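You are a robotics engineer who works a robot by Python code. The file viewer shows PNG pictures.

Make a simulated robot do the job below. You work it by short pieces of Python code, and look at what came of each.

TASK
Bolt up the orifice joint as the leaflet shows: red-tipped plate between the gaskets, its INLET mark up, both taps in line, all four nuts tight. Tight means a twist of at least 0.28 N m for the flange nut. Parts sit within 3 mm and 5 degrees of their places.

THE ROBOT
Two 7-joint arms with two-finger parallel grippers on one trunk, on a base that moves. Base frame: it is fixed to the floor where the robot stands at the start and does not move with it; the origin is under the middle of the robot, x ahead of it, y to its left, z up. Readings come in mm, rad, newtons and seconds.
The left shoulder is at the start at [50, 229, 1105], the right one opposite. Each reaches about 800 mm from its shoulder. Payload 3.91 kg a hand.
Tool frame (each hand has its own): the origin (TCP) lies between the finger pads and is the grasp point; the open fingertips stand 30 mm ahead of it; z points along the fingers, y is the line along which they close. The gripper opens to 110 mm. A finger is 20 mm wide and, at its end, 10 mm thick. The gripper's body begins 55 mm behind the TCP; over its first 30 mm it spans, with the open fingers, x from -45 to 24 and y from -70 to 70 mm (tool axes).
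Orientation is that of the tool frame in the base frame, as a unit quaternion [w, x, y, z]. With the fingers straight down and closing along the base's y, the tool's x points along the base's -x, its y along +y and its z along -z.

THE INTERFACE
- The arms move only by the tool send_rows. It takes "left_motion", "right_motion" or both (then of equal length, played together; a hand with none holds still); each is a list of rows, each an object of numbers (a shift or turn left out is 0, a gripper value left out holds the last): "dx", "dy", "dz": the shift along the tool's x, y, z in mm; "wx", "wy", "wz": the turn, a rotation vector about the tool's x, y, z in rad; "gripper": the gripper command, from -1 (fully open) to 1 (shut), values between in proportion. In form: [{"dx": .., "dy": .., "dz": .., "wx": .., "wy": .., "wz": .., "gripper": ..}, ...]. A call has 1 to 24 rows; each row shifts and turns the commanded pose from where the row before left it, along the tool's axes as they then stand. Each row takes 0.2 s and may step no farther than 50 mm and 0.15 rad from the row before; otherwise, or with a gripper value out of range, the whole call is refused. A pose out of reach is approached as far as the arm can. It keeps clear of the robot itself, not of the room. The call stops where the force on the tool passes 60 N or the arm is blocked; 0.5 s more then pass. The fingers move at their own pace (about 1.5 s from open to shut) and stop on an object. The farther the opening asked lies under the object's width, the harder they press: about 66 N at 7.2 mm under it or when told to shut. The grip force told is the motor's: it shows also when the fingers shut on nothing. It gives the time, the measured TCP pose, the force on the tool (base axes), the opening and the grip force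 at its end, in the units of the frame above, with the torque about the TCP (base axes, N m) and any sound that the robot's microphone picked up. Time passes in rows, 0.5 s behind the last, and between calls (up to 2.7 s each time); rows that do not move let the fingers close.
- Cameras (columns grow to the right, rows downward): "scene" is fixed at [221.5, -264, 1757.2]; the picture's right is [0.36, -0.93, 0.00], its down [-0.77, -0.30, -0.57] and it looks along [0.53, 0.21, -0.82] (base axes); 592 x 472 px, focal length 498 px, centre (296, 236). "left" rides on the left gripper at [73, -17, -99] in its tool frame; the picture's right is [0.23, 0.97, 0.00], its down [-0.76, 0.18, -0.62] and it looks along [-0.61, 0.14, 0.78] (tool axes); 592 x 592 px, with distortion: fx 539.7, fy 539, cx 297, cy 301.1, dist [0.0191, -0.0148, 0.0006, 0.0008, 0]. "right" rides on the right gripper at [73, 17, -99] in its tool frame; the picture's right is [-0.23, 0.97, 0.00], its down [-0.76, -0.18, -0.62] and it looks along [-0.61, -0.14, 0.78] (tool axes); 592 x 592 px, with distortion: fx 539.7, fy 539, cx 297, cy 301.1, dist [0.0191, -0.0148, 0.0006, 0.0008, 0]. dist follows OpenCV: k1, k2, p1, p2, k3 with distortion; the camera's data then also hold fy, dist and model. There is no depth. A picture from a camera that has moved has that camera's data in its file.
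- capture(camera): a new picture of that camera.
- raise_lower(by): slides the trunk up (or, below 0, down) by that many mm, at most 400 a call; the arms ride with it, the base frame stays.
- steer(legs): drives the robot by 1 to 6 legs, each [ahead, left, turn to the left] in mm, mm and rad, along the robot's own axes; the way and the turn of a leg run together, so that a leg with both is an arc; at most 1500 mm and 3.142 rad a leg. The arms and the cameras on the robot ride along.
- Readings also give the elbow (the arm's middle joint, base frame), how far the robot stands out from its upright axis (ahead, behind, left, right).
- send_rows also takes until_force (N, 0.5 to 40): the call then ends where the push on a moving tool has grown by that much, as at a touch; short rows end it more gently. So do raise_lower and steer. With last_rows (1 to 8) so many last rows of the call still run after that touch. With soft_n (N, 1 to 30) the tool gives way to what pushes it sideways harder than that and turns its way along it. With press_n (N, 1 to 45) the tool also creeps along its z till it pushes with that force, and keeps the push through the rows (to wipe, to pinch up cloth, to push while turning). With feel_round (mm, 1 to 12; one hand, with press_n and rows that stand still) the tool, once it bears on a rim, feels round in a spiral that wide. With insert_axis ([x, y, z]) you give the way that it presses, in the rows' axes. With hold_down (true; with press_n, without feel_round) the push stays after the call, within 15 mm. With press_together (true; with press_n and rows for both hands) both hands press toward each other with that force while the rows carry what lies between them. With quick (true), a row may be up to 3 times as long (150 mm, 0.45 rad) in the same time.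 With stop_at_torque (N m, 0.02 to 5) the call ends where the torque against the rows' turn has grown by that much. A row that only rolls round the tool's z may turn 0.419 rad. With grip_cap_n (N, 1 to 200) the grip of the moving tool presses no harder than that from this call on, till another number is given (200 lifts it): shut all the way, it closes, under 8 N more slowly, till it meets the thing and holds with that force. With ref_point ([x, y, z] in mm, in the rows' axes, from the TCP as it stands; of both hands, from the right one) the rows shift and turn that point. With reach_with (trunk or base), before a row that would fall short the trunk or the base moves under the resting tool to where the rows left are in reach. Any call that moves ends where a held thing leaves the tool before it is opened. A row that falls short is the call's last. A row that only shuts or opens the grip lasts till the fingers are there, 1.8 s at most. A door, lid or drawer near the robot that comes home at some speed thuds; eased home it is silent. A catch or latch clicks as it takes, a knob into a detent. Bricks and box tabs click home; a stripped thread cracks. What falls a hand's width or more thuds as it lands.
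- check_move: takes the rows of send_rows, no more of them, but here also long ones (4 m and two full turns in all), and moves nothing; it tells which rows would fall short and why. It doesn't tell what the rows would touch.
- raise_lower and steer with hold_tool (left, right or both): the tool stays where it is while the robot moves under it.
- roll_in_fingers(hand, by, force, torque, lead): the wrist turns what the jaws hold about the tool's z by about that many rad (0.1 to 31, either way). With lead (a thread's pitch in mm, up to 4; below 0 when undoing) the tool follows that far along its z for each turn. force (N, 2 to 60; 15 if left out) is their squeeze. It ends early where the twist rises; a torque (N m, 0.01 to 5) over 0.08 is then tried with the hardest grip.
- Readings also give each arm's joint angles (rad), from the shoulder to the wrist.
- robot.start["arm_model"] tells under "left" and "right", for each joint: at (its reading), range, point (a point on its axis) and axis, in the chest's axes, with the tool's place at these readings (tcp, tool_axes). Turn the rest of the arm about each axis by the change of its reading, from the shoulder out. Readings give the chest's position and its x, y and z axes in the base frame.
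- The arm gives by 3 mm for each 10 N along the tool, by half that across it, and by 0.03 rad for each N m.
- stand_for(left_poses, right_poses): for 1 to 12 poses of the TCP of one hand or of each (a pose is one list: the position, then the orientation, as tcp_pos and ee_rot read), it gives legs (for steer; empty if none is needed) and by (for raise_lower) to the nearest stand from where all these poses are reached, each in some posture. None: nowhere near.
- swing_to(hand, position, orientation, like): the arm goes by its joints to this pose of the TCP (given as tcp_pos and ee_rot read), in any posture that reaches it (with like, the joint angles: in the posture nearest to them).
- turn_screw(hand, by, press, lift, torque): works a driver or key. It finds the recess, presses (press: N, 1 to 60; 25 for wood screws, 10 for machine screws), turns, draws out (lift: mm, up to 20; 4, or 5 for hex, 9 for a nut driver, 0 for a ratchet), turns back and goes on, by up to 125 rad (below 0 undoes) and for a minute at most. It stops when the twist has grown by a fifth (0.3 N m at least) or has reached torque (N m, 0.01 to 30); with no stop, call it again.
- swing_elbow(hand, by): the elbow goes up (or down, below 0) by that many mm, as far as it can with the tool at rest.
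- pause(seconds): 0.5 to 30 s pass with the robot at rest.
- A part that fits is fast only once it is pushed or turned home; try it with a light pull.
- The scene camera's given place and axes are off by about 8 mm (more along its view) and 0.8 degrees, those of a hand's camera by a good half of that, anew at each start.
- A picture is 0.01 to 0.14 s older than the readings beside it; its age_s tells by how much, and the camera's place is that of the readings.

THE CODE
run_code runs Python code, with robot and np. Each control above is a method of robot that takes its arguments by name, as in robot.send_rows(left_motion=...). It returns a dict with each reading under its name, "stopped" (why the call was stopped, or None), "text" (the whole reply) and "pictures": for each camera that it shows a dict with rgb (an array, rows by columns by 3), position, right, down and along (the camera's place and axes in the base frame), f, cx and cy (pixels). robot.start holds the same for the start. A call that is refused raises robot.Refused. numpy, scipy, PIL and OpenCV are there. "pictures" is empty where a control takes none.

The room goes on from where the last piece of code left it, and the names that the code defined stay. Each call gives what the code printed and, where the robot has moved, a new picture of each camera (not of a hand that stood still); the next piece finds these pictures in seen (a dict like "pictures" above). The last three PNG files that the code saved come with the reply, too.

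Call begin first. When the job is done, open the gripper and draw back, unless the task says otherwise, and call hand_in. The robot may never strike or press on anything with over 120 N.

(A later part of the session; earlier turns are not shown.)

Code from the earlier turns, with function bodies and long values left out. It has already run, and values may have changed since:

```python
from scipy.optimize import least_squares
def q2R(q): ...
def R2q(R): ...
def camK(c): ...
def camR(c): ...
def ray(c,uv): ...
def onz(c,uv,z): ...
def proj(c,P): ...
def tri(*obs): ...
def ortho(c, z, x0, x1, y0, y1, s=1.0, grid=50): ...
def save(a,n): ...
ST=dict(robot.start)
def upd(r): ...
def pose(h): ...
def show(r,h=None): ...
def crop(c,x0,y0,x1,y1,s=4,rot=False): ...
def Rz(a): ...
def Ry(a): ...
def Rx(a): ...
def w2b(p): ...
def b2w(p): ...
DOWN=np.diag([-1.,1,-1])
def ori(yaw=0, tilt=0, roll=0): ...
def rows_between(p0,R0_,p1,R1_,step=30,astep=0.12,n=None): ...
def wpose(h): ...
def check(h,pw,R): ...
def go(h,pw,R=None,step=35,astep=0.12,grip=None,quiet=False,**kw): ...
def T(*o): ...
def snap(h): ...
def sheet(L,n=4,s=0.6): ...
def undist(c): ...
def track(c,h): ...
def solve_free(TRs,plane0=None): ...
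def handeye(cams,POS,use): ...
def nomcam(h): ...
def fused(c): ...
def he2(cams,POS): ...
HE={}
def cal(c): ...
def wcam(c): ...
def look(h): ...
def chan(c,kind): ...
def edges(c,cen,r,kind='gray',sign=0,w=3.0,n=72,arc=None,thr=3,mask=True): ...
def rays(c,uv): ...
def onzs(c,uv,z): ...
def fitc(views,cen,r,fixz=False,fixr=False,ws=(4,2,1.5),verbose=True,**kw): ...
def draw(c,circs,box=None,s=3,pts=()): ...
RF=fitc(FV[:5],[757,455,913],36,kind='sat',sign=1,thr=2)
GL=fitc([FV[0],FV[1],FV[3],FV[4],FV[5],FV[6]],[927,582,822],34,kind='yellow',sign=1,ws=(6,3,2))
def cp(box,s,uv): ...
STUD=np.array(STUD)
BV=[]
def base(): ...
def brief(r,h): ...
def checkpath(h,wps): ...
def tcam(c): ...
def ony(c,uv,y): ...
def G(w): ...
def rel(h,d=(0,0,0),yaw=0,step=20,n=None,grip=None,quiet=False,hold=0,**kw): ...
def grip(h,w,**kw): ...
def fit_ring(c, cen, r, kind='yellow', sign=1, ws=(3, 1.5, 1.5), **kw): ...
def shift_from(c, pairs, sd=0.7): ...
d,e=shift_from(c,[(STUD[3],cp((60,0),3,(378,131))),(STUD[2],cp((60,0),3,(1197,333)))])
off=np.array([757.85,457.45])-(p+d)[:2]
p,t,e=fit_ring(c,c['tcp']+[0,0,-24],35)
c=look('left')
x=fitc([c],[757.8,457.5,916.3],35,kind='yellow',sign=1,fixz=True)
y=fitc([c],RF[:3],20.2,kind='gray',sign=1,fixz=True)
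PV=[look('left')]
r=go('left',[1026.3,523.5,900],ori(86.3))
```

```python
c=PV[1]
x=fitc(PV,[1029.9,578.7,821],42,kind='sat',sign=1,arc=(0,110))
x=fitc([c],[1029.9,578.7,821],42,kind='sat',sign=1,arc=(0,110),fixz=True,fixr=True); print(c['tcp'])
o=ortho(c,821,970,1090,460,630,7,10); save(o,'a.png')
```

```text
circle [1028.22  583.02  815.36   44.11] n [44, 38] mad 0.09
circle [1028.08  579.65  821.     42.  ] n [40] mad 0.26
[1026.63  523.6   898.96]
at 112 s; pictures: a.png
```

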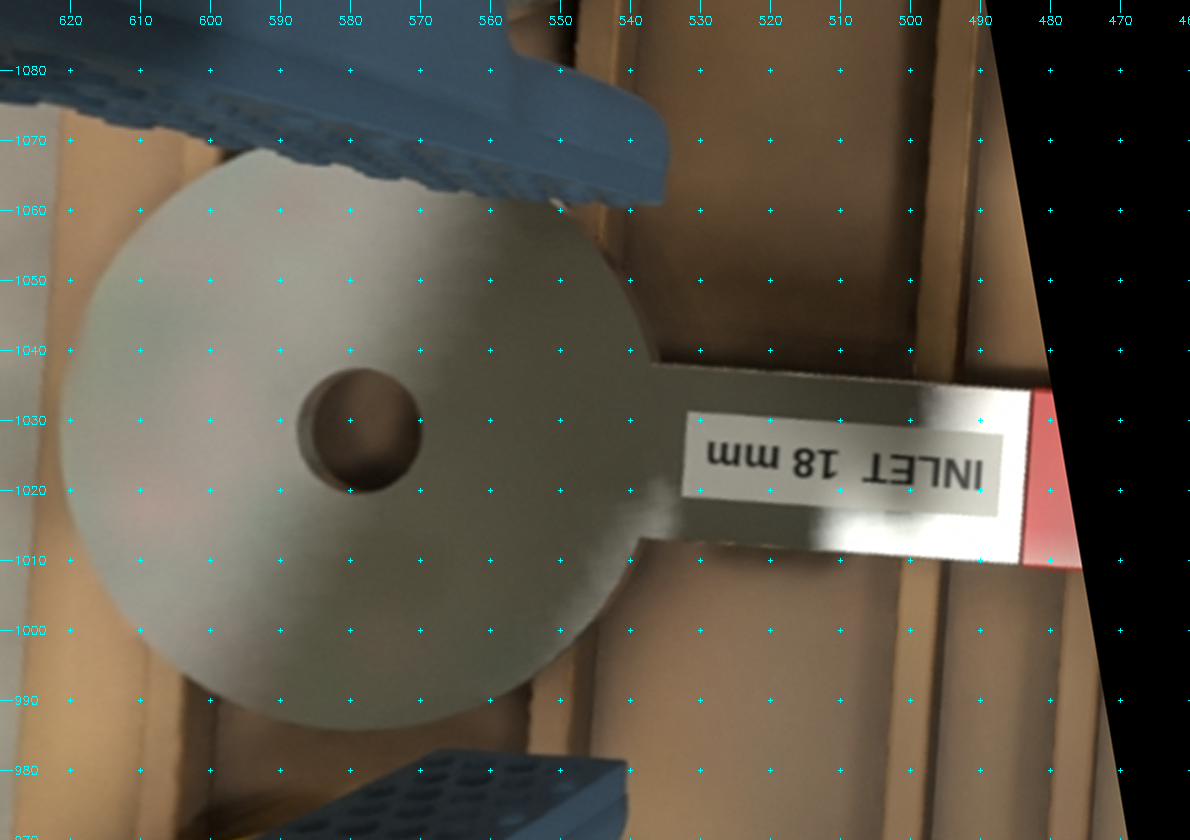

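```python
grip('left',44)
r=rel('left',(-1.8,0.2,-40),yaw=86.0-wpose('left')[1][0],step=10,hold=1)
r=rel('left',(0,0,-14),step=2,until_force=3)
c=look('left'); print(c['tcp'])
save(ortho(c,821,970,1090,460,630,7,10),'a.png')
```

```text
left t=113.2 p [1025.64  524.12  899.3 ] ypr [86.45 -0.08  0.31] F [-0.09 -0.04 -0.5 ] T [ 0.03 -0.03 -0.01] w 44.5 g 0.0 stop None q [1.649, 1.107, -1.792, 0.885, -1.447, 1.48, -1.168]
left t=114.8 p [1023.68  523.36  860.1 ] ypr [86.45 -0.08  0.31] F [-0.86 -0.27 -0.8 ] T [-0.02 -0.01 -0.01] w 44.5 g 0.1 stop None q [1.559, 1.096, -1.791, 0.873, -1.424, 1.395, -1.173]
left t=116.5 p [1025.59  523.99  846.1 ] ypr [86.45 -0.08  0.31] F [-0.1   0.72 -0.2 ] T [ 0.   -0.05 -0.01] w 44.5 g 0.1 stop None q [1.525, 1.087, -1.789, 0.855, -1.415, 1.367, -1.182]
[1025.45  524.1   845.33]
at 117 s; pictures: scene, left, a.png
```

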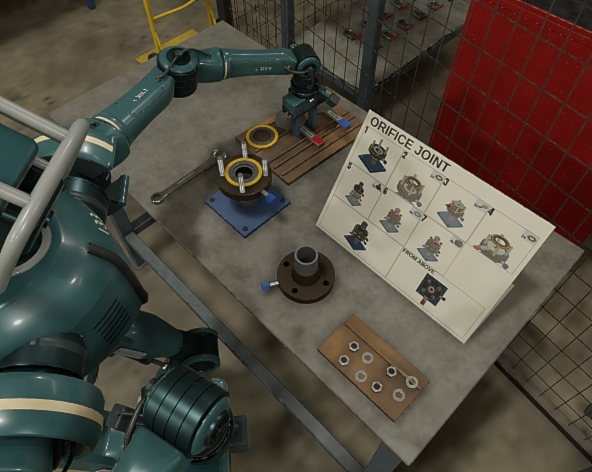

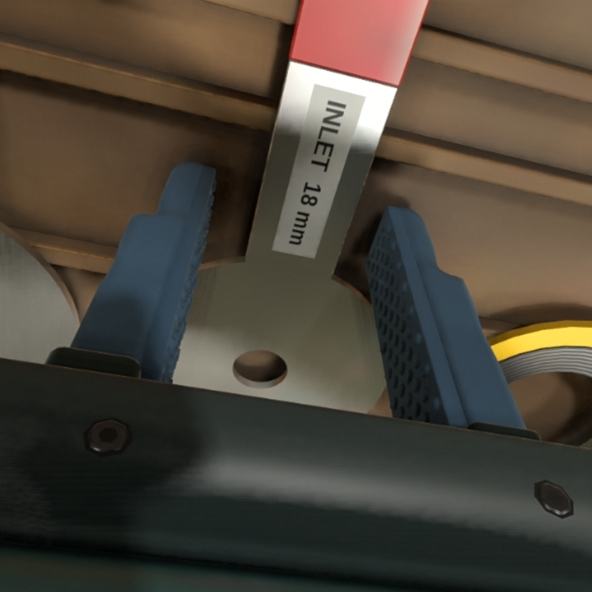

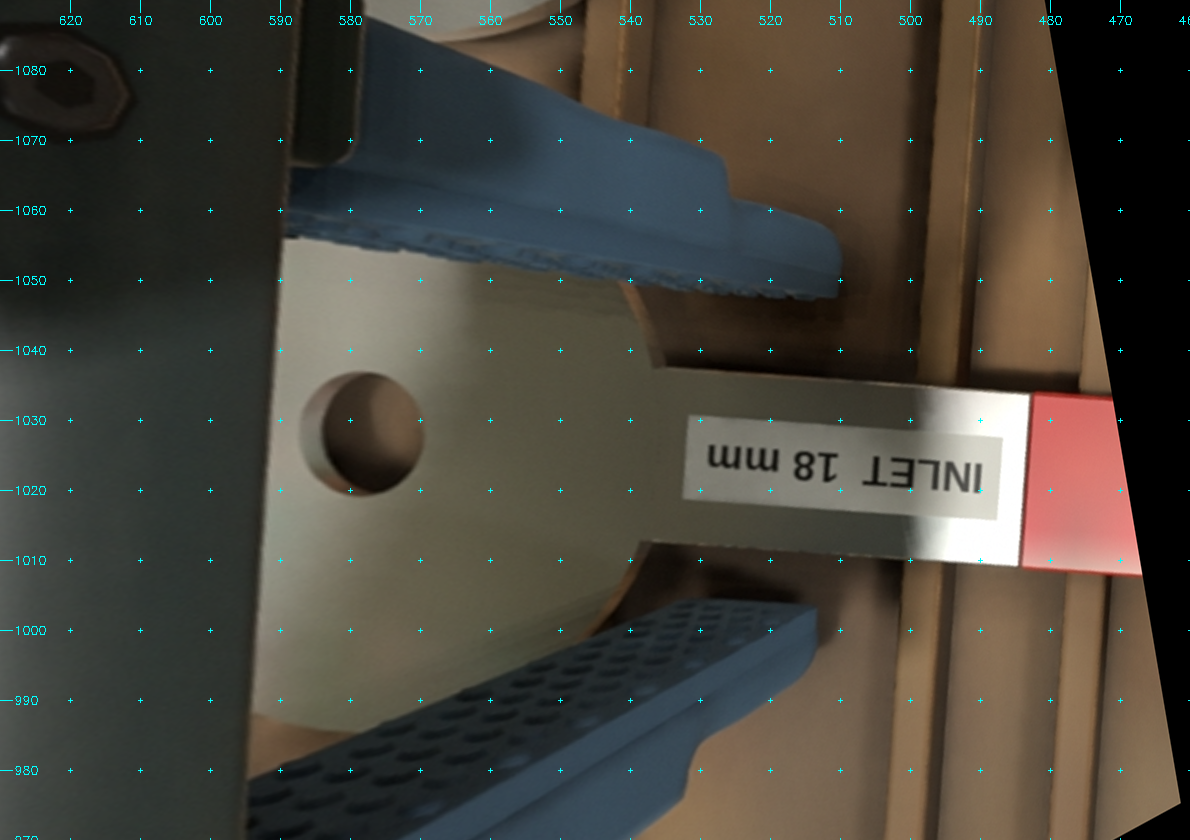

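```python
r=rel('left',(-1.1,0,0),hold=1)
r=grip('left',0,grip_cap_n=45)
c0=look('left')
r=rel('left',(0,0,20),step=4,hold=2)
c=look('left')
def tflat(c):
    # camera in a frame at the TCP with z up and x along the tool's -x (yaw 0 frame)
    d=dict(c); t,M=HE[c['h']]; d['position']=DOWN@t; M=DOWN@M; d['right'],d['down'],d['along']=M[:,0],M[:,1],M[:,2]; return d
save(np.hstack([ortho(tflat(k),-24.3,-65,75,-45,45,7,10) for k in (c0,c)]),'a.png')
```

```text
left t=117.0 p [1023.94  525.01  845.9 ] ypr [86.29 -0.04  0.16] F [-0.22  0.01 -0.1 ] T [-0.02 -0.01  0.05] w 44.5 g 0.0 stop None q [1.527, 1.093, -1.789, 0.871, -1.417, 1.365, -1.175]
left t=118.5 p [1023.98  524.91  846.  ] ypr [85.88  0.06  0.1 ] F [ 1.06 -1.17  0.1 ] T [0.01 0.02 0.05] w 24.2 g 38.9 stop None q [1.527, 1.094, -1.789, 0.873, -1.419, 1.365, -1.18]
left t=120.0 p [1024.5   523.72  865.4 ] ypr [85.88  0.02  0.26] F [-0.4   0.15 -1.5 ] T [-0.05 -0.02 -0.02] w 24.2 g 39.2 stop None q [1.567, 1.105, -1.78, 0.885, -1.435, 1.408, -1.175]
at 120 s; pictures: scene, left, a.png
```

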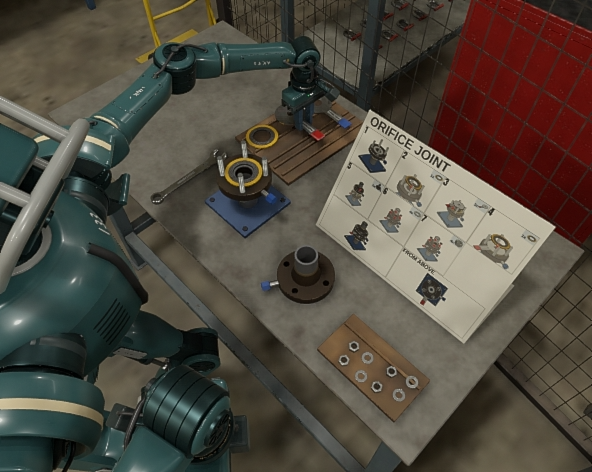

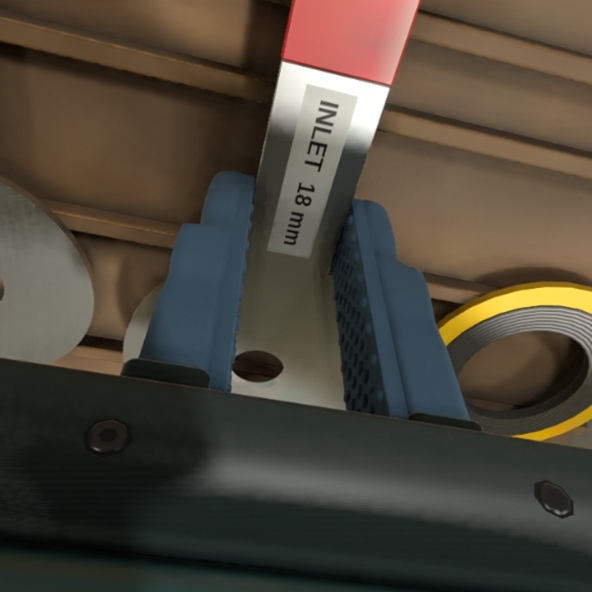

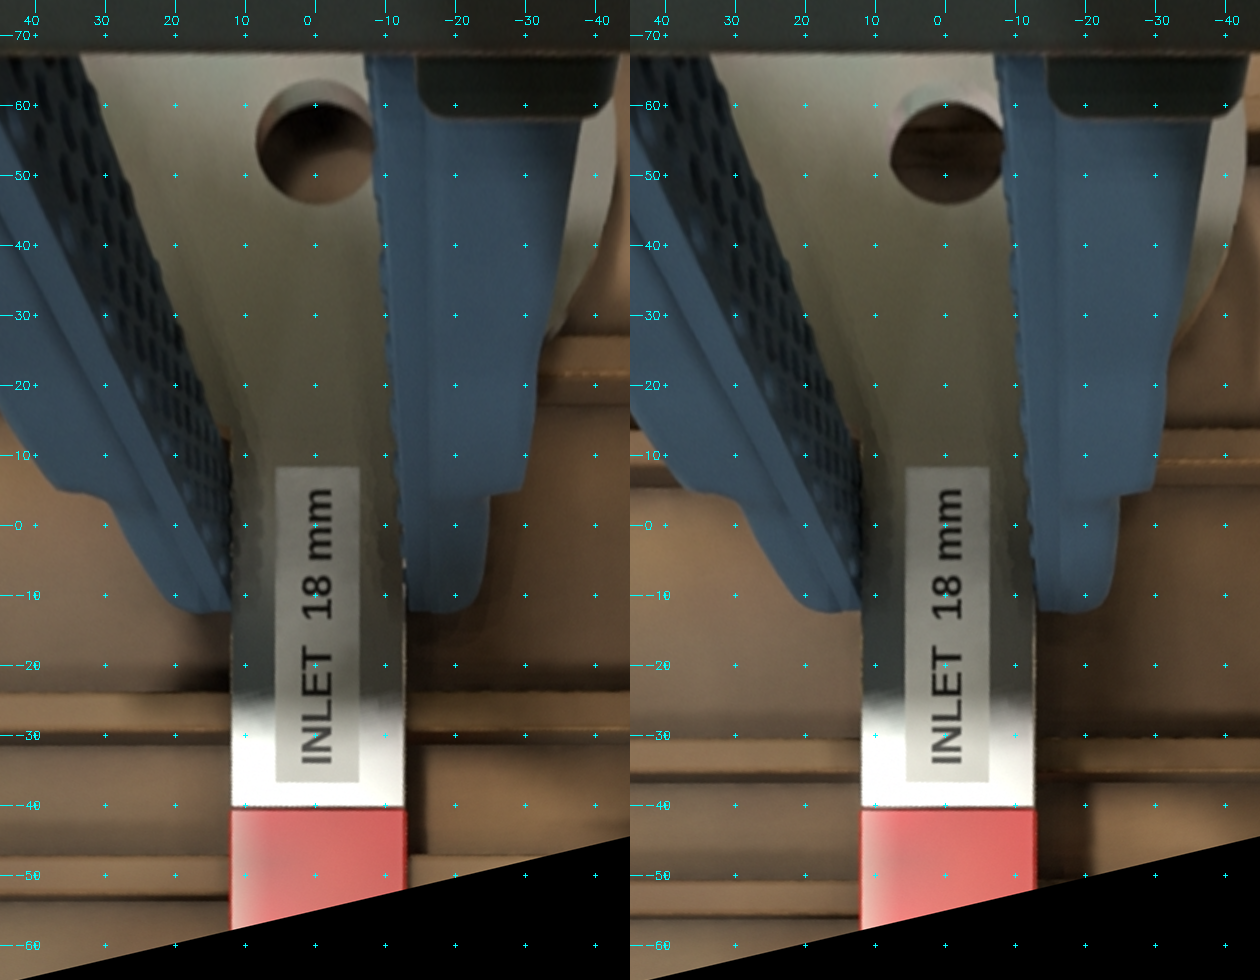

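```python
r=go('left',[1015,524,1010],ori(86),step=20)
r=go('left',[850,480,1012],ori(45),step=20,astep=0.08)
r=go('left',[703.25,458.7,1012],ori(-0.9),step=20,astep=0.08)
r=go('left',[703.25,458.7,996],ori(-0.9),step=8)
c=look('left');print(c['tcp'])
save(ortho(tflat(c),-24.3,-65,75,-45,45,7,10),'a.png')
save(draw(c,[np.r_[s,5] for s in STUD]+[np.r_[757.9,457.5,909.7,63.5]],(40,100,560,440),3),'b.png')
```

```text
left t=122.1 p [1014.64  523.53 1011.2 ] ypr [85.94  0.24 -0.28] F [ 0.19  0.3  -1.7 ] T [-0.09  0.03  0.02] w 24.2 g 38.2 stop None q [1.848, 1.127, -1.702, 0.944, -1.55, 1.735, -1.134]
left t=124.3 p [ 849.71  481.46 1012.2 ] ypr [45.34 -0.09 -0.45] F [ 0.04  0.89 -2.2 ] T [-0.05  0.04 -0.01] w 24.2 g 38.5 stop None q [1.88, 1.44, -1.602, 1.829, -1.463, 1.819, -1.25]
left t=126.9 p [ 702.31  458.59 1012.3 ] ypr [-1.18 -0.19  0.31] F [-1.01  0.32 -1.5 ] T [-0.01  0.02  0.02] w 24.2 g 38.9 stop None q [1.883, 1.503, -1.496, 2.346, -1.276, 1.833, -1.58]
left t=127.8 p [703.28 458.14 995.8 ] ypr [-0.93  0.02 -0.11] F [ 0.08 -0.18 -2.  ] T [-0.    0.08  0.03] w 24.2 g 38.8 stop None q [1.843, 1.524, -1.518, 2.367, -1.326, 1.785, -1.59]
[703.05 458.17 995.18]
at 128 s; pictures: scene, left, a.png, b.png
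```

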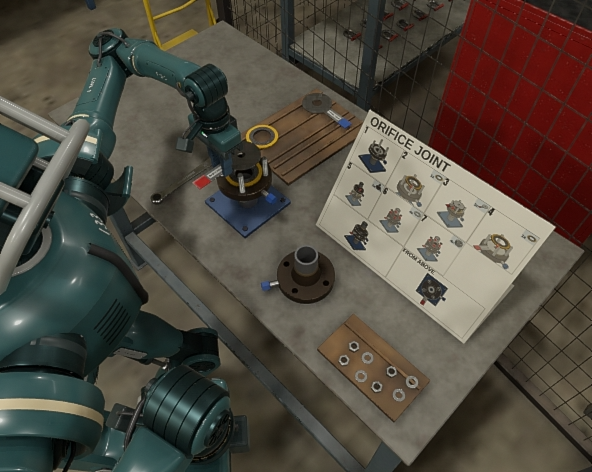

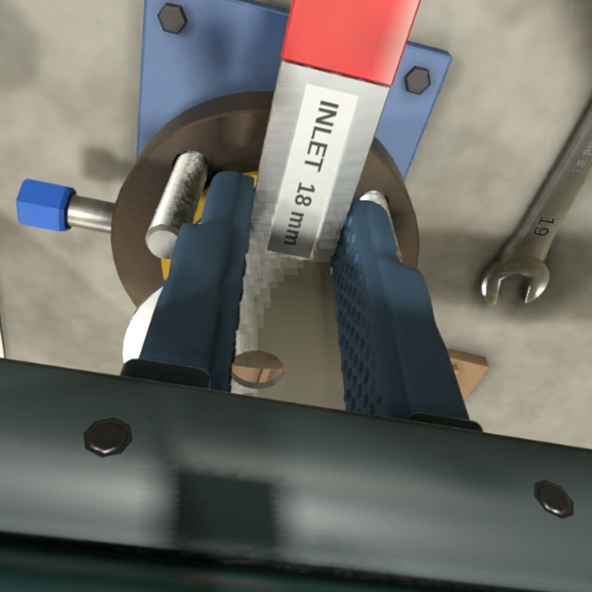

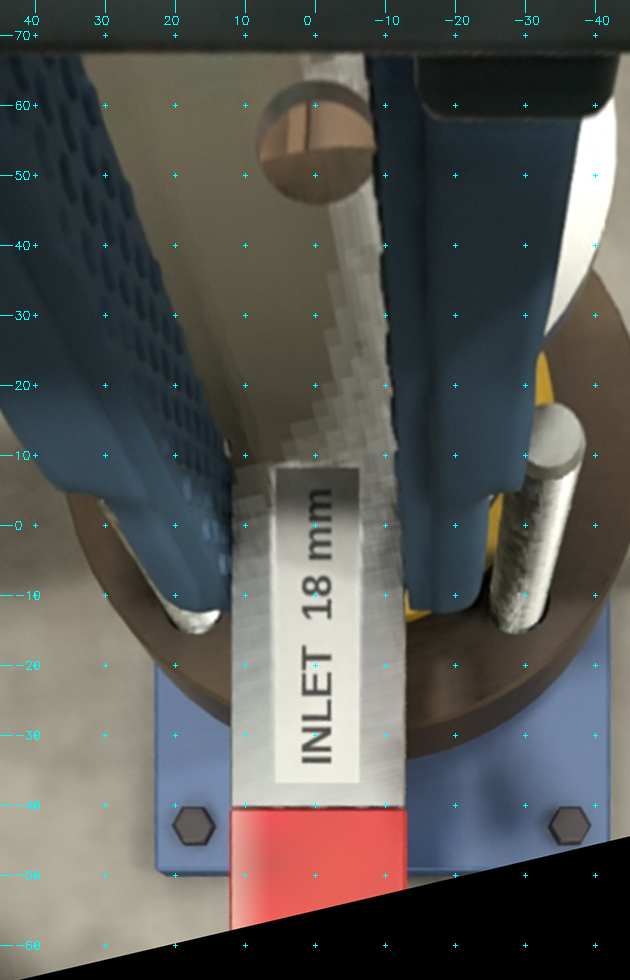

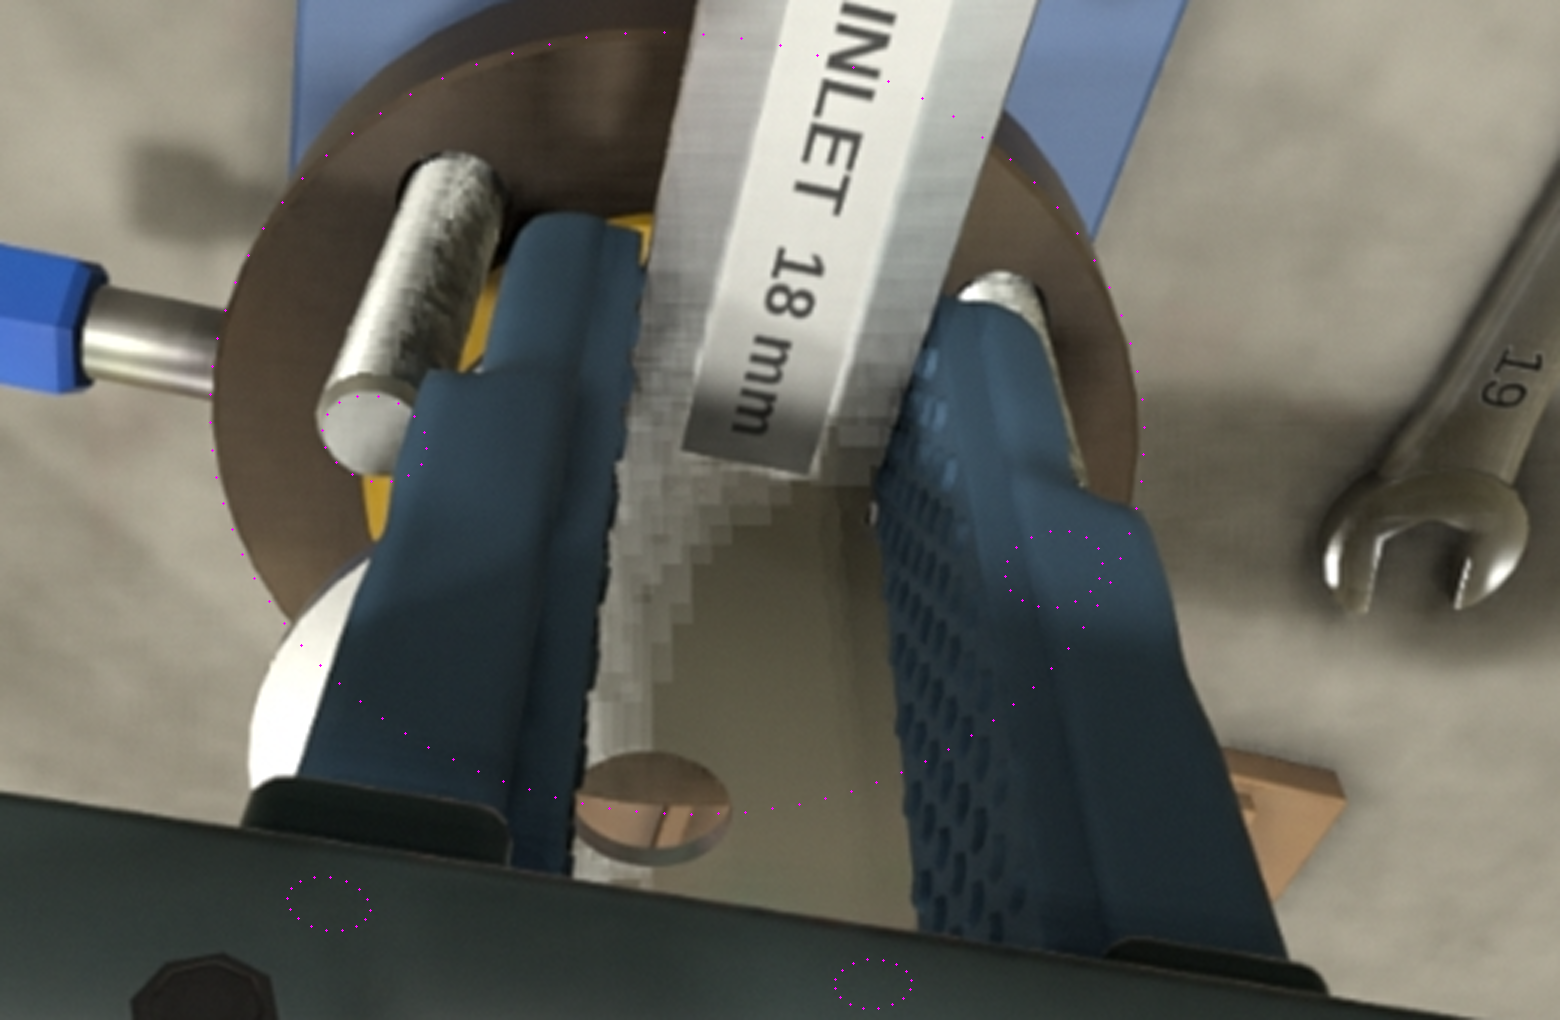

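```python
r=rel('left',(0,0,-20),step=1.0,until_force=2.5)
if not r['stopped']:
    r=rel('left',(0,0,-26),step=2,until_force=2.5)
if not r['stopped']:
    r=rel('left',(0,0,-10),step=0.5,until_force=2.5)
c=look('left');print(c['tcp'])
save(ortho(tflat(c),-24.3,-65,75,-45,45,7,10),'a.png')
```

```text
left t=132.1 p [703.64 457.32 974.6 ] ypr [-1.04 -0.    0.  ] F [ 0.84 -0.18 -1.6 ] T [-0.02  0.05  0.03] w 24.2 g 39.3 stop None q [1.794, 1.536, -1.55, 2.382, -1.386, 1.731, -1.599]
left t=135.1 p [703.06 456.41 950.1 ] ypr [-1.04  0.02 -0.11] F [ 0.01 -0.76 -2.  ] T [-0.03  0.02  0.01] w 24.2 g 38.3 stop None q [1.733, 1.552, -1.59, 2.398, -1.464, 1.662, -1.609]
left t=138.7 p [702.63 457.64 944.  ] ypr [-1.04 -0.    0.  ] F [ 0.57  0.69 -1.8 ] T [-0.03  0.02 -0.01] w 24.2 g 38.8 stop stopped in row 15 (left hand): the force on the tool changed by as much as was asked; the commanded pose now lies on the row's line, as far along as the tool got q [1.716, 1.557, -1.597, 2.403, -1.482, 1.646, -1.611]
    ["stopped in row 15 (left hand): the force on the tool changed by as much as was asked; the commanded pose now lies on the row's line, as far along as the tool got"]
[703.59 458.01 944.24]
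at 139 s; pictures: scene, left, a.png
```

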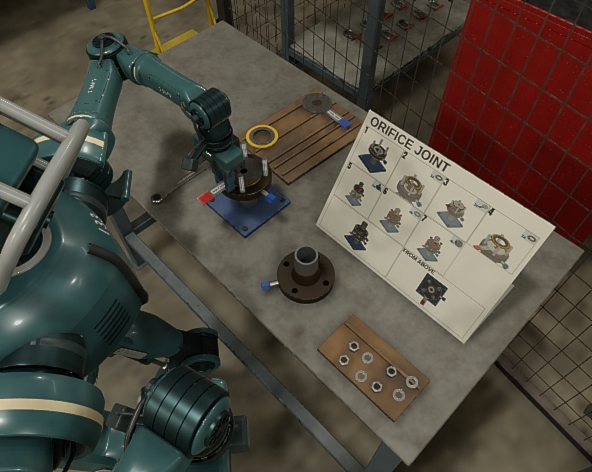

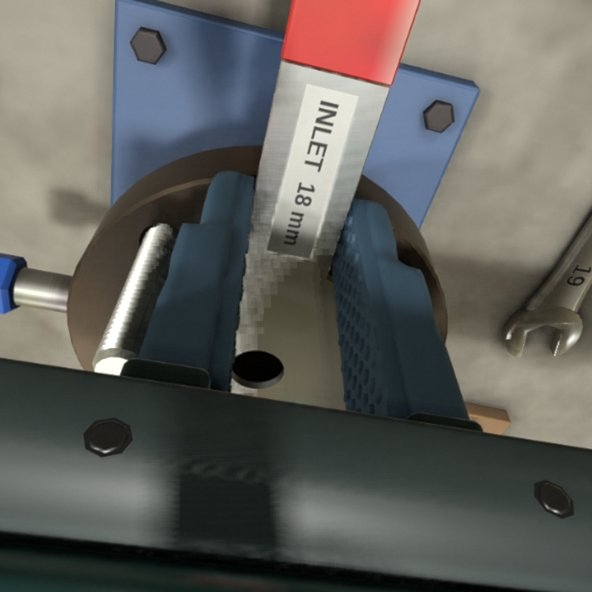

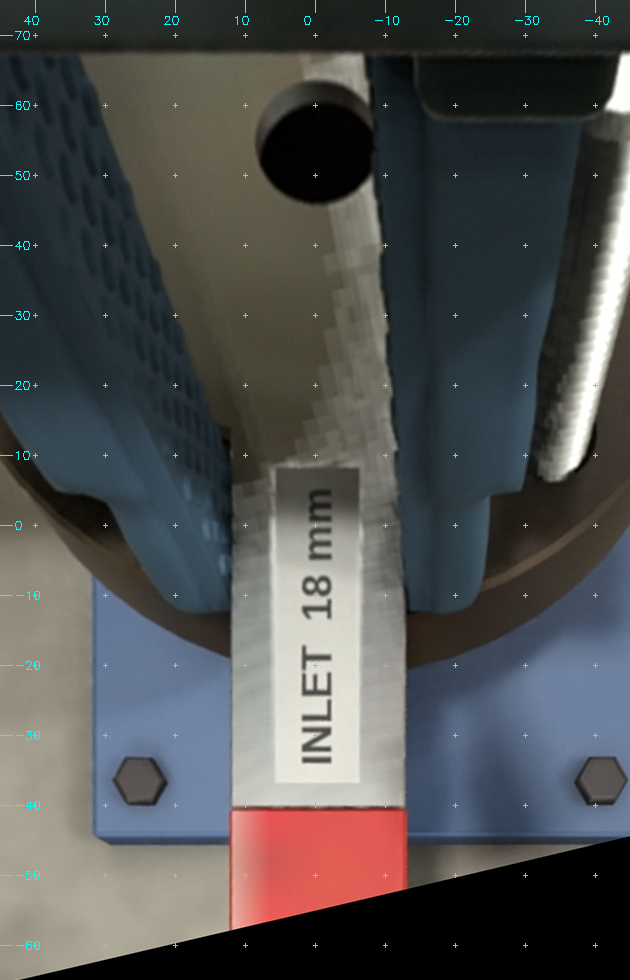

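```python
grip('left',33)
r=rel('left',(0,0,75),step=10)
r=go('left',[715,457,1035],ori(-8),grip=G(100)); r=grip('left',100); c=look('left')
x=fitc([c],[757.8,457.5,919.3],9,kind='gray',sign=1,fixz=True,arc=(90,180))
save(ortho(c,919.3,620,830,370,540,5,10),'a.png')
```

```text
left t=139.2 p [702.76 457.59 943.9 ] ypr [-0.93  0.02 -0.11] F [ 0.11  0.49 -0.5 ] T [0.03 0.01 0.01] w 33.2 g 0.1 stop None q [1.716, 1.557, -1.597, 2.402, -1.484, 1.646, -1.611]
left t=141.2 p [ 703.51  458.36 1019.2 ] ypr [-0.93  0.05 -0.22] F [-0.11  0.5   0.5 ] T [ 0.02 -0.02 -0.04] w 33.2 g 0.0 stop None q [1.838, 1.499, -1.424, 2.337, -1.264, 1.848, -1.578]
left t=142.0 p [ 715.35  456.03 1034.2 ] ypr [-7.66 -0.14  0.08] F [0.69 0.41 0.1 ] T [ 0.03  0.03 -0.03] w 86.2 g 2.9 stop None q [1.852, 1.468, -1.398, 2.269, -1.243, 1.892, -1.721]
left t=142.3 p [ 715.39  455.94 1033.9 ] ypr [-7.66 -0.22 -0.06] F [-0.53 -0.78 -0.2 ] T [-0.04 -0.03 -0.02] w 99.7 g 0.1 stop None q [1.85, 1.468, -1.398, 2.269, -1.243, 1.892, -1.719]
circle [758.5  456.79 919.3    8.82] n [36] mad 0.03
at 142 s; pictures: scene, left, a.png
```

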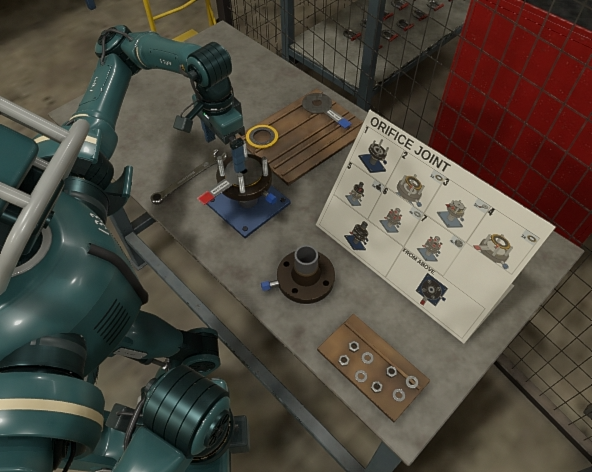

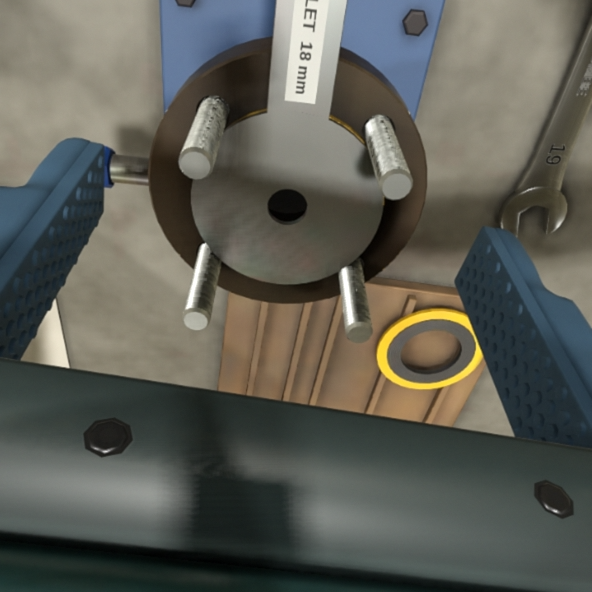

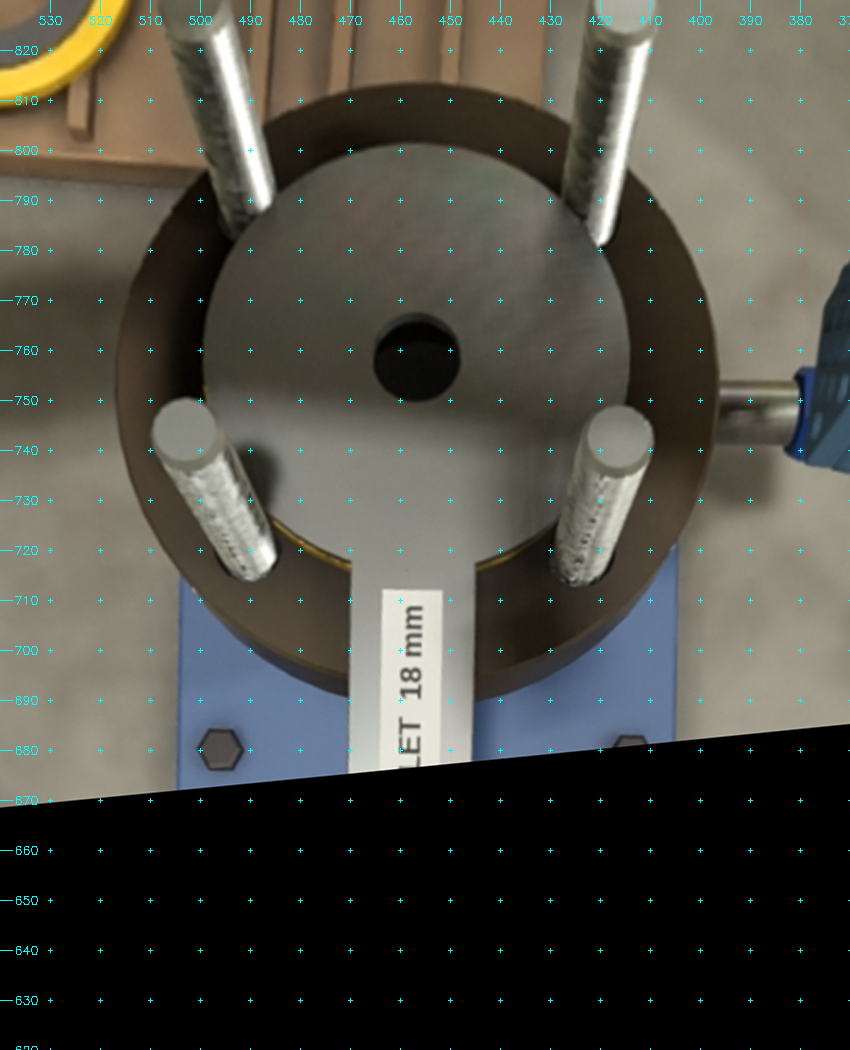

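```python
r=go('left',[850,540,1030],ori(80))
r=go('left',[928.6,585.9,1000],ori(176))
r=go('left',[928.6,585.9,868],ori(176),step=20); c=look('left'); print(c['tcp'])
x=fitc([c],GL[:3],35,kind='yellow',sign=1,fixr=True); d=x[:3]-c['tcp']; print(d)
r=rel('left',(d[0],d[1]-0.25,d[2]+25.5),step=3,until_force=3)
c=look('left'); x=fitc([c],GL[:3],35,kind='yellow',sign=1,fixr=True); d=x[:3]-c['tcp']; print(d)
```

```text
left t=145.3 p [ 850.1   541.08 1031.8 ] ypr [80.08  0.01  0.26] F [0.02 0.45 0.6 ] T [0.   0.02 0.03] w 99.7 g 0.1 stop None q [1.731, 1.564, -1.361, 1.808, -1.475, 1.932, -0.784]
left t=148.5 p [928.87 585.51 999.7 ] ypr [175.87  -0.14   0.08] F [ 0.37 -0.6  -0.2 ] T [-0.01 -0.04  0.01] w 99.7 g 0.1 stop None q [1.593, 1.504, -1.328, 1.464, -1.597, 1.833, 0.583]
left t=150.4 p [929.3  585.04 869.2 ] ypr [175.76  -0.14   0.08] F [-0.38  0.38 -0.4 ] T [0.01 0.   0.  ] w 99.7 g 0.1 stop None q [1.335, 1.531, -1.478, 1.492, -1.569, 1.426, 0.583]
[929.48 585.9  868.88]
circle [928.02 586.11 824.44  35.  ] n [72] mad 0.04
[ -1.45   0.21 -44.44]
left t=152.1 p [927.86 584.08 849.2 ] ypr [175.76  -0.14   0.08] F [-0.22  1.    0.6 ] T [ 0.   -0.01 -0.04] w 99.7 g 0.1 stop None q [1.3, 1.524, -1.499, 1.485, -1.566, 1.37, 0.585]
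circle [928.23 585.1  822.01  35.  ] n [72] mad 0.04
[ -0.3   -0.03 -26.45]
at 152 s; pictures: scene, left
```

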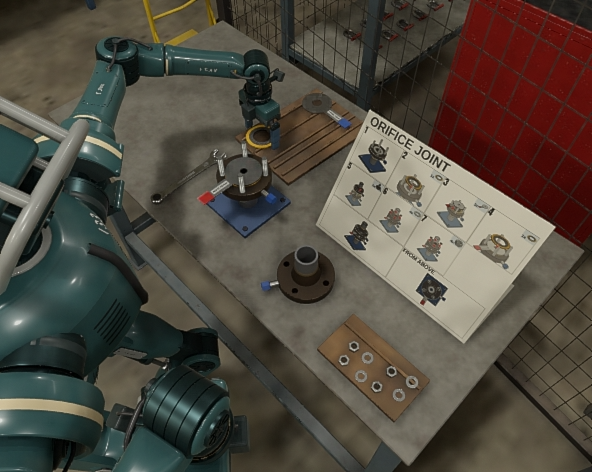

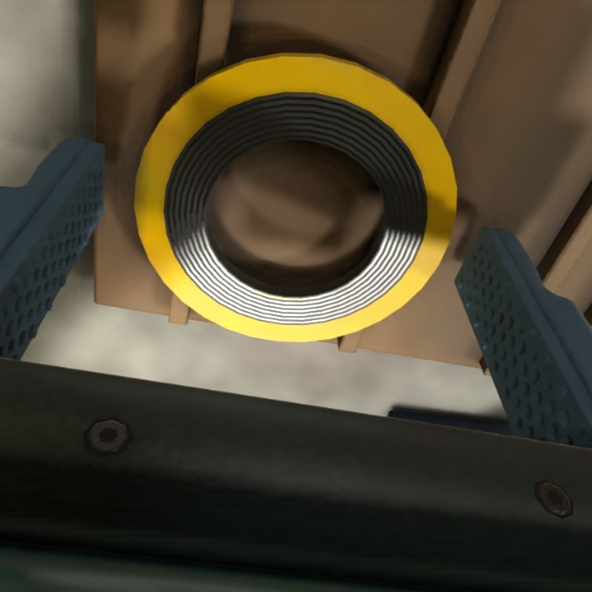

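```python
r=rel('left',(-0.3,-0.2,-0.9),hold=2)
r=grip('left',0,grip_cap_n=25)
r=rel('left',(0,0,20),step=5,hold=2)
c=look('left'); p,t,e=fit_ring(c,c['tcp']+[0,0,-25.5],35); print(p-c['tcp'],t,e,c['Rt'].T@(p-c['tcp']))
if ST['left_width']>80 and abs((p-c['tcp'])[2]+25.5)<2:
    r=go('left',[925,580,1017],ori(176),step=25)
    r=go('left',[757.7,457.3,1017],ori(179.1),step=20)
    r=go('left',[757.7,457.3,1001],ori(179.1),step=10)
    c=look('left')
    p,t,e=fit_ring(c,c['tcp']+[0,0,-25.5],35); print(c['tcp'],p,t,e,c['Rt'].T@(p-c['tcp']))
    save(draw(c,[np.r_[s,5] for s in STUD],(60,0,540,420),3),'a.png')
```

```text
left t=152.8 p [928.3  584.82 848.8 ] ypr [175.76  -0.14   0.08] F [0.14 0.17 0.8 ] T [-0.01  0.01  0.01] w 99.7 g 0.2 stop None q [1.299, 1.522, -1.501, 1.485, -1.566, 1.367, 0.585]
left t=154.7 p [926.76 586.33 848.2 ] ypr [175.76  -0.11  -0.03] F [-0.64  0.7  -0.4 ] T [-0.03 -0.03 -0.03] w 83.0 g 20.1 stop None q [1.297, 1.525, -1.499, 1.489, -1.567, 1.367, 0.586]
left t=156.4 p [926.78 585.79 868.2 ] ypr [175.76  -0.11  -0.03] F [-0.21  0.23 -1.6 ] T [ 0.   -0.01  0.  ] w 83.0 g 20.3 stop None q [1.323, 1.538, -1.464, 1.503, -1.571, 1.428, 0.588]
[  0.41   0.25 -25.08] [0.28 0.05] 0.04094023002777192 [ 0.34 -0.28 25.09]
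left t=158.1 p [ 924.18  579.29 1016.9 ] ypr [176.12  -0.25   0.06] F [ 1.46 -0.34 -1.  ] T [-0.    0.01  0.  ] w 83.0 g 20.1 stop None q [1.527, 1.491, -1.201, 1.478, -1.607, 1.892, 0.613]
left t=160.8 p [ 757.76  457.01 1017.  ] ypr [178.96  -0.2   -0.16] F [-0.52  0.43 -0.6 ] T [-0.03 -0.    0.01] w 83.0 g 19.9 stop None q [1.484, 1.463, -1.131, 2.159, -1.382, 1.871, 1.401]
left t=161.7 p [ 758.14  457.4  1001.3 ] ypr [179.29   0.34   0.07] F [-0.53  0.2  -1.1 ] T [-0.01  0.02  0.  ] w 83.0 g 19.5 stop None q [1.457, 1.48, -1.138, 2.166, -1.391, 1.838, 1.396]
[ 758.48  458.4  1001.19] [758.7  458.62 976.07] [0.78 0.12] 0.03945136998745369 [ 0.34 -0.26 25.11]
at 162 s; pictures: scene, left, a.png
```

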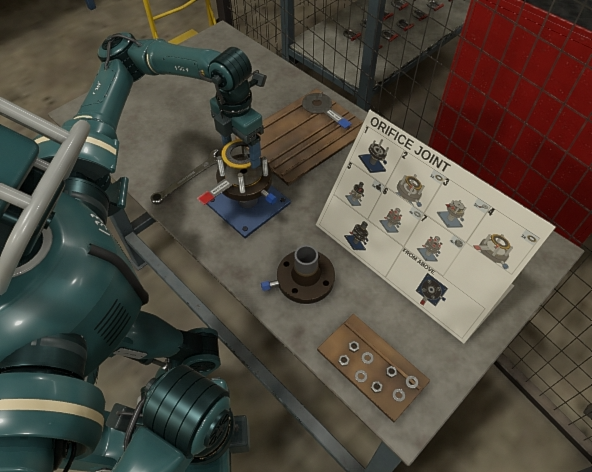

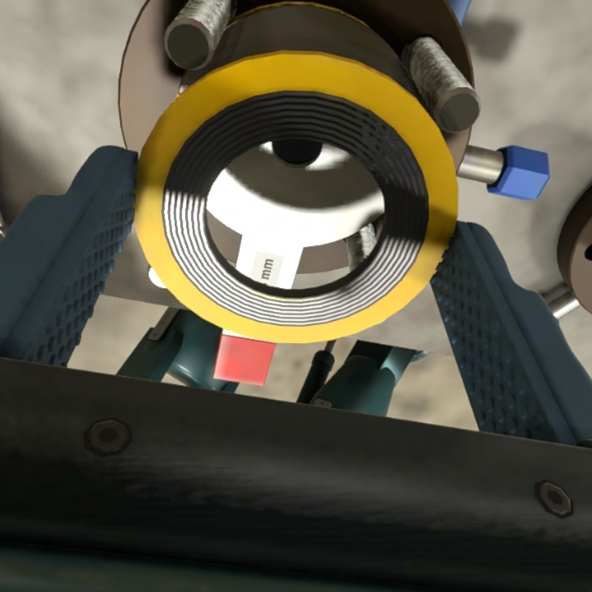

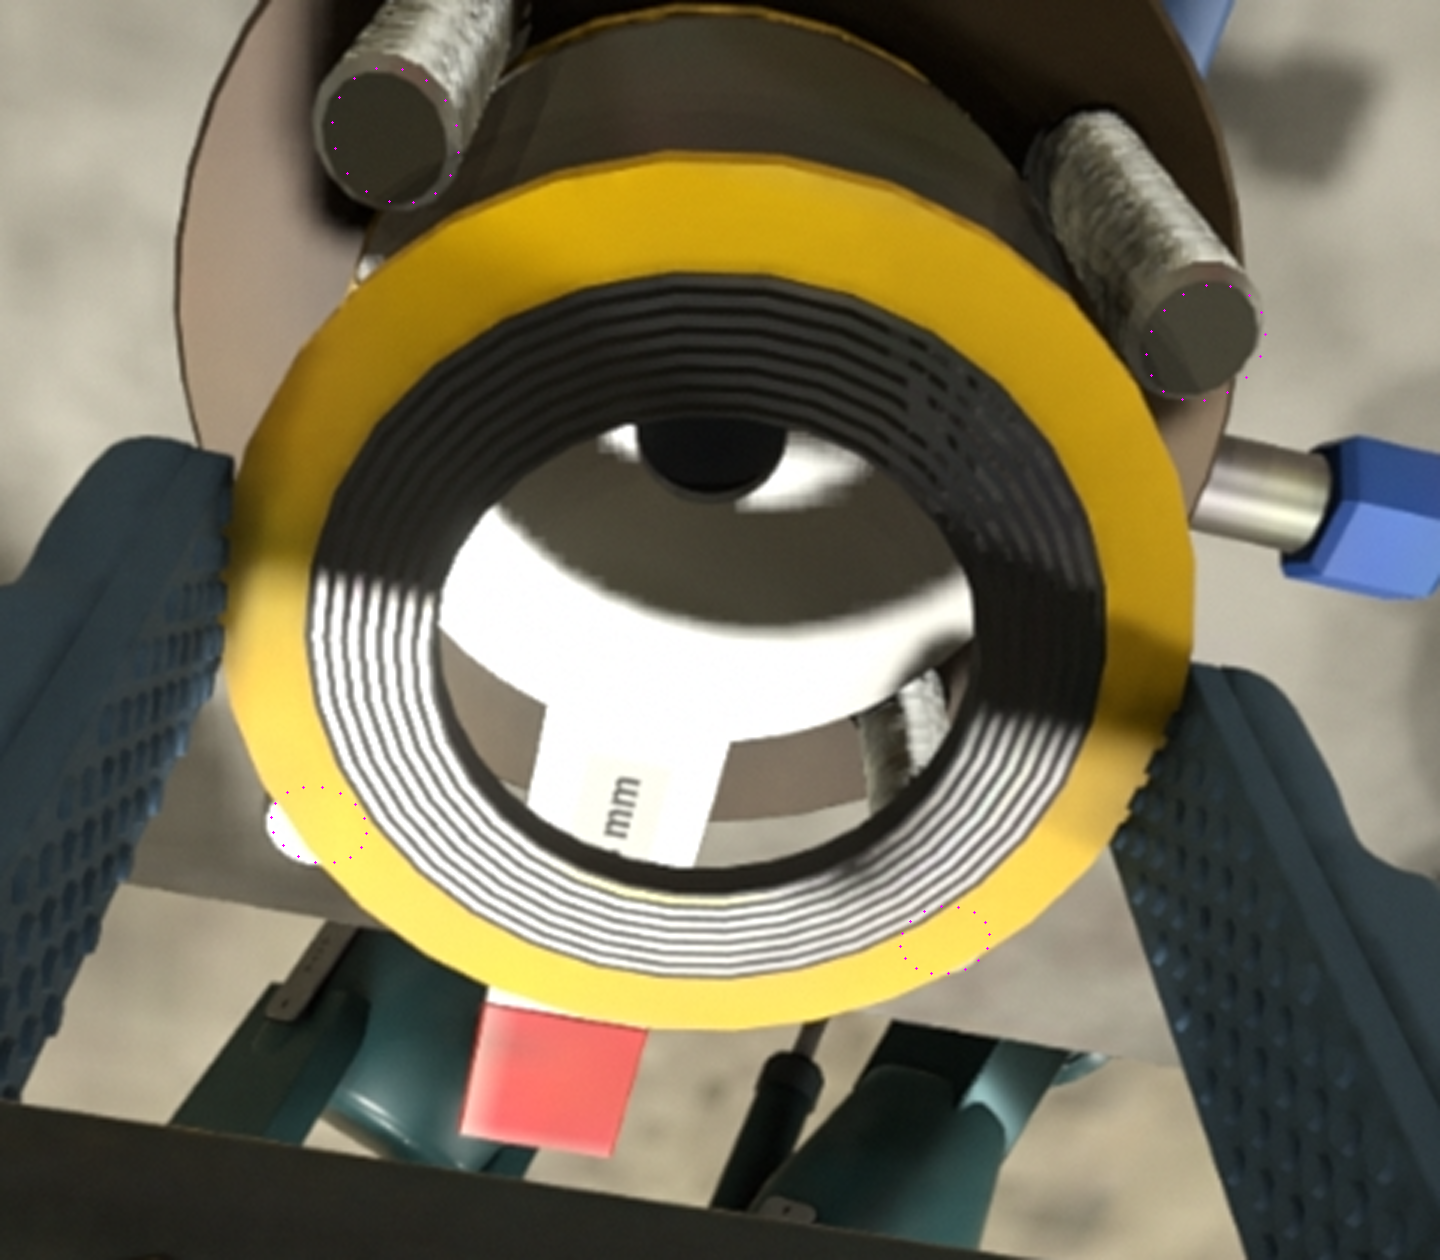

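```python
d,e=shift_from(c,[(STUD[3],cp((60,0),3,(385,137))),(STUD[2],cp((60,0),3,(1199,337)))]);print(d,e,p+d)
off=np.array([757.85,457.35])-(p+d)[:2]; print(off)
r=rel('left',(off[0],off[1],-5),hold=1)
r=rel('left',(0,0,-22),step=1.5,until_force=2.5)
if not r['stopped']: r=rel('left',(0,0,-20),step=2,until_force=2.5)
if not r['stopped']: r=rel('left',(0,0,-9),step=0.5,until_force=2.5)
c=look('left')
p,t,e=fit_ring(c,c['tcp']+[0,0,-25],35); print(c['tcp'],p,t,e,c['Rt'].T@(p-c['tcp']))
```

```text
[-0.1  -0.71 -0.02] [ 0.45 -1.19 -0.31  1.33] [758.6  457.91 976.06]
[-0.75 -0.56]
left t=162.3 p [757.72 457.1  995.3 ] ypr [179.18   0.45   0.1 ] F [ 0.01 -0.76 -0.8 ] T [0.03 0.   0.  ] w 83.0 g 19.4 stop None q [1.445, 1.477, -1.145, 2.169, -1.4, 1.826, 1.396]
left t=165.8 p [757.87 457.5  973.2 ] ypr [179.18   0.58   0.01] F [ 0.44 -1.01 -0.4 ] T [ 0.02 -0.04  0.  ] w 83.0 g 20.0 stop None q [1.396, 1.496, -1.176, 2.187, -1.445, 1.759, 1.384]
left t=168.2 p [756.53 458.55 952.9 ] ypr [179.07   0.58   0.01] F [ 0.37  0.16 -1.3 ] T [ 0.03 -0.01  0.01] w 83.0 g 19.8 stop None q [1.351, 1.51, -1.206, 2.197, -1.485, 1.7, 1.375]
left t=171.0 p [757.   457.01 949.  ] ypr [179.07   0.22   0.05] F [0.74 0.55 0.2 ] T [-0.02 -0.02  0.  ] w 83.0 g 19.6 stop stopped in row 11 (left hand): the force on the tool changed by as much as was asked; the commanded pose now lies on the row's line, as far along as the tool got q [1.342, 1.51, -1.208, 2.204, -1.499, 1.688, 1.381]
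    ["stopped in row 11 (left hand): the force on the tool changed by as much as was asked; the commanded pose now lies on the row's line, as far along as the tool got"]
[757.65 456.73 949.07] [757.93 456.98 924.01] [0.7  0.04] 0.03710790496320371 [ 0.36 -0.26 25.06]
at 171 s; pictures: scene, left
```

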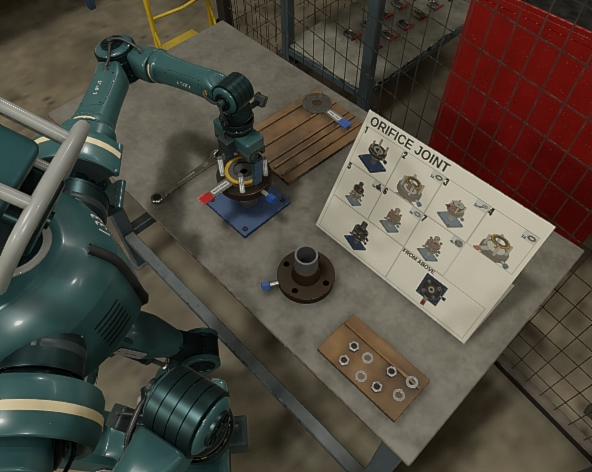

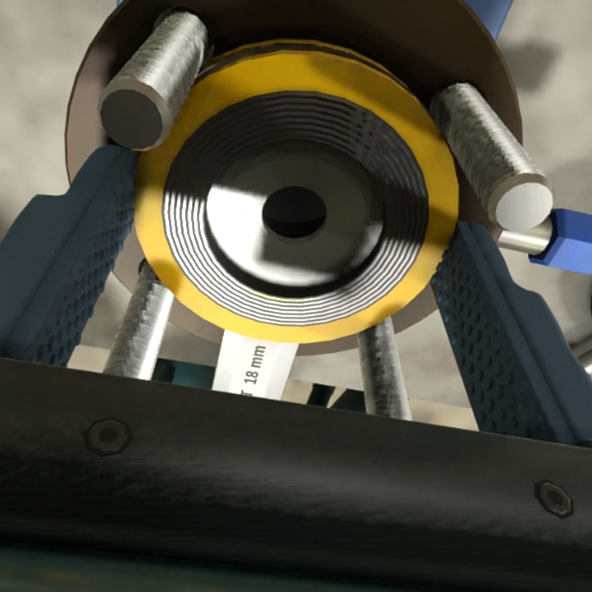

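```python
grip('left',96)
r=rel('left',(0,0,70),step=10)
r=go('left',[790,457,1030],ori(176)); c=look('left')
x=fitc([c],[757.8,457.5,923.8],35,kind='yellow',sign=1,fixz=True)
y=fitc([c],[757.8,457.5,919.3],9,kind='gray',sign=1,fixz=True,arc=(90,180))
save(draw(c,[x,y]+[np.r_[s,5] for s in STUD],(60,0,560,440),2),'a.png')
print(onz(BV[1],(442,380),818),onz(BV[1],(531,350),810))
print(checkpath('left',[([760,400,1050],ori(120)),([715,235,1050],ori(65)),([715,235,870],ori(65)),([715,235,1050],ori(65)),([758,457,1050],ori(179)),([758,457,990],ori(179))]))
```

```text
left t=171.5 p [757.   457.01 949.  ] ypr [179.07   0.22   0.05] F [0.37 0.16 0.9 ] T [-0.01 -0.    0.01] w 96.1 g 0.1 stop None q [1.342, 1.51, -1.208, 2.204, -1.499, 1.688, 1.381]
left t=173.3 p [ 758.11  457.71 1020.9 ] ypr [179.07   0.2    0.16] F [ 0.92 -0.36 -0.2 ] T [0.   0.02 0.  ] w 96.1 g 0.1 stop None q [1.463, 1.452, -1.075, 2.147, -1.36, 1.901, 1.408]
left t=174.0 p [ 789.49  456.68 1028.7 ] ypr [176.23   0.2    0.17] F [-0.64  0.7  -0.8 ] T [-0.    0.03  0.  ] w 96.1 g 0.1 stop None q [1.466, 1.407, -1.066, 2.016, -1.401, 1.939, 1.269]
circle [757.86 458.18 923.8   34.88] n [72] mad 0.05
circle [757.87 458.48 919.3    8.78] n [36] mad 0.05
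[655.47 196.12 818.  ] [623.32 254.54 810.  ]
every row is in reach
at 174 s; pictures: scene, left, a.png
```

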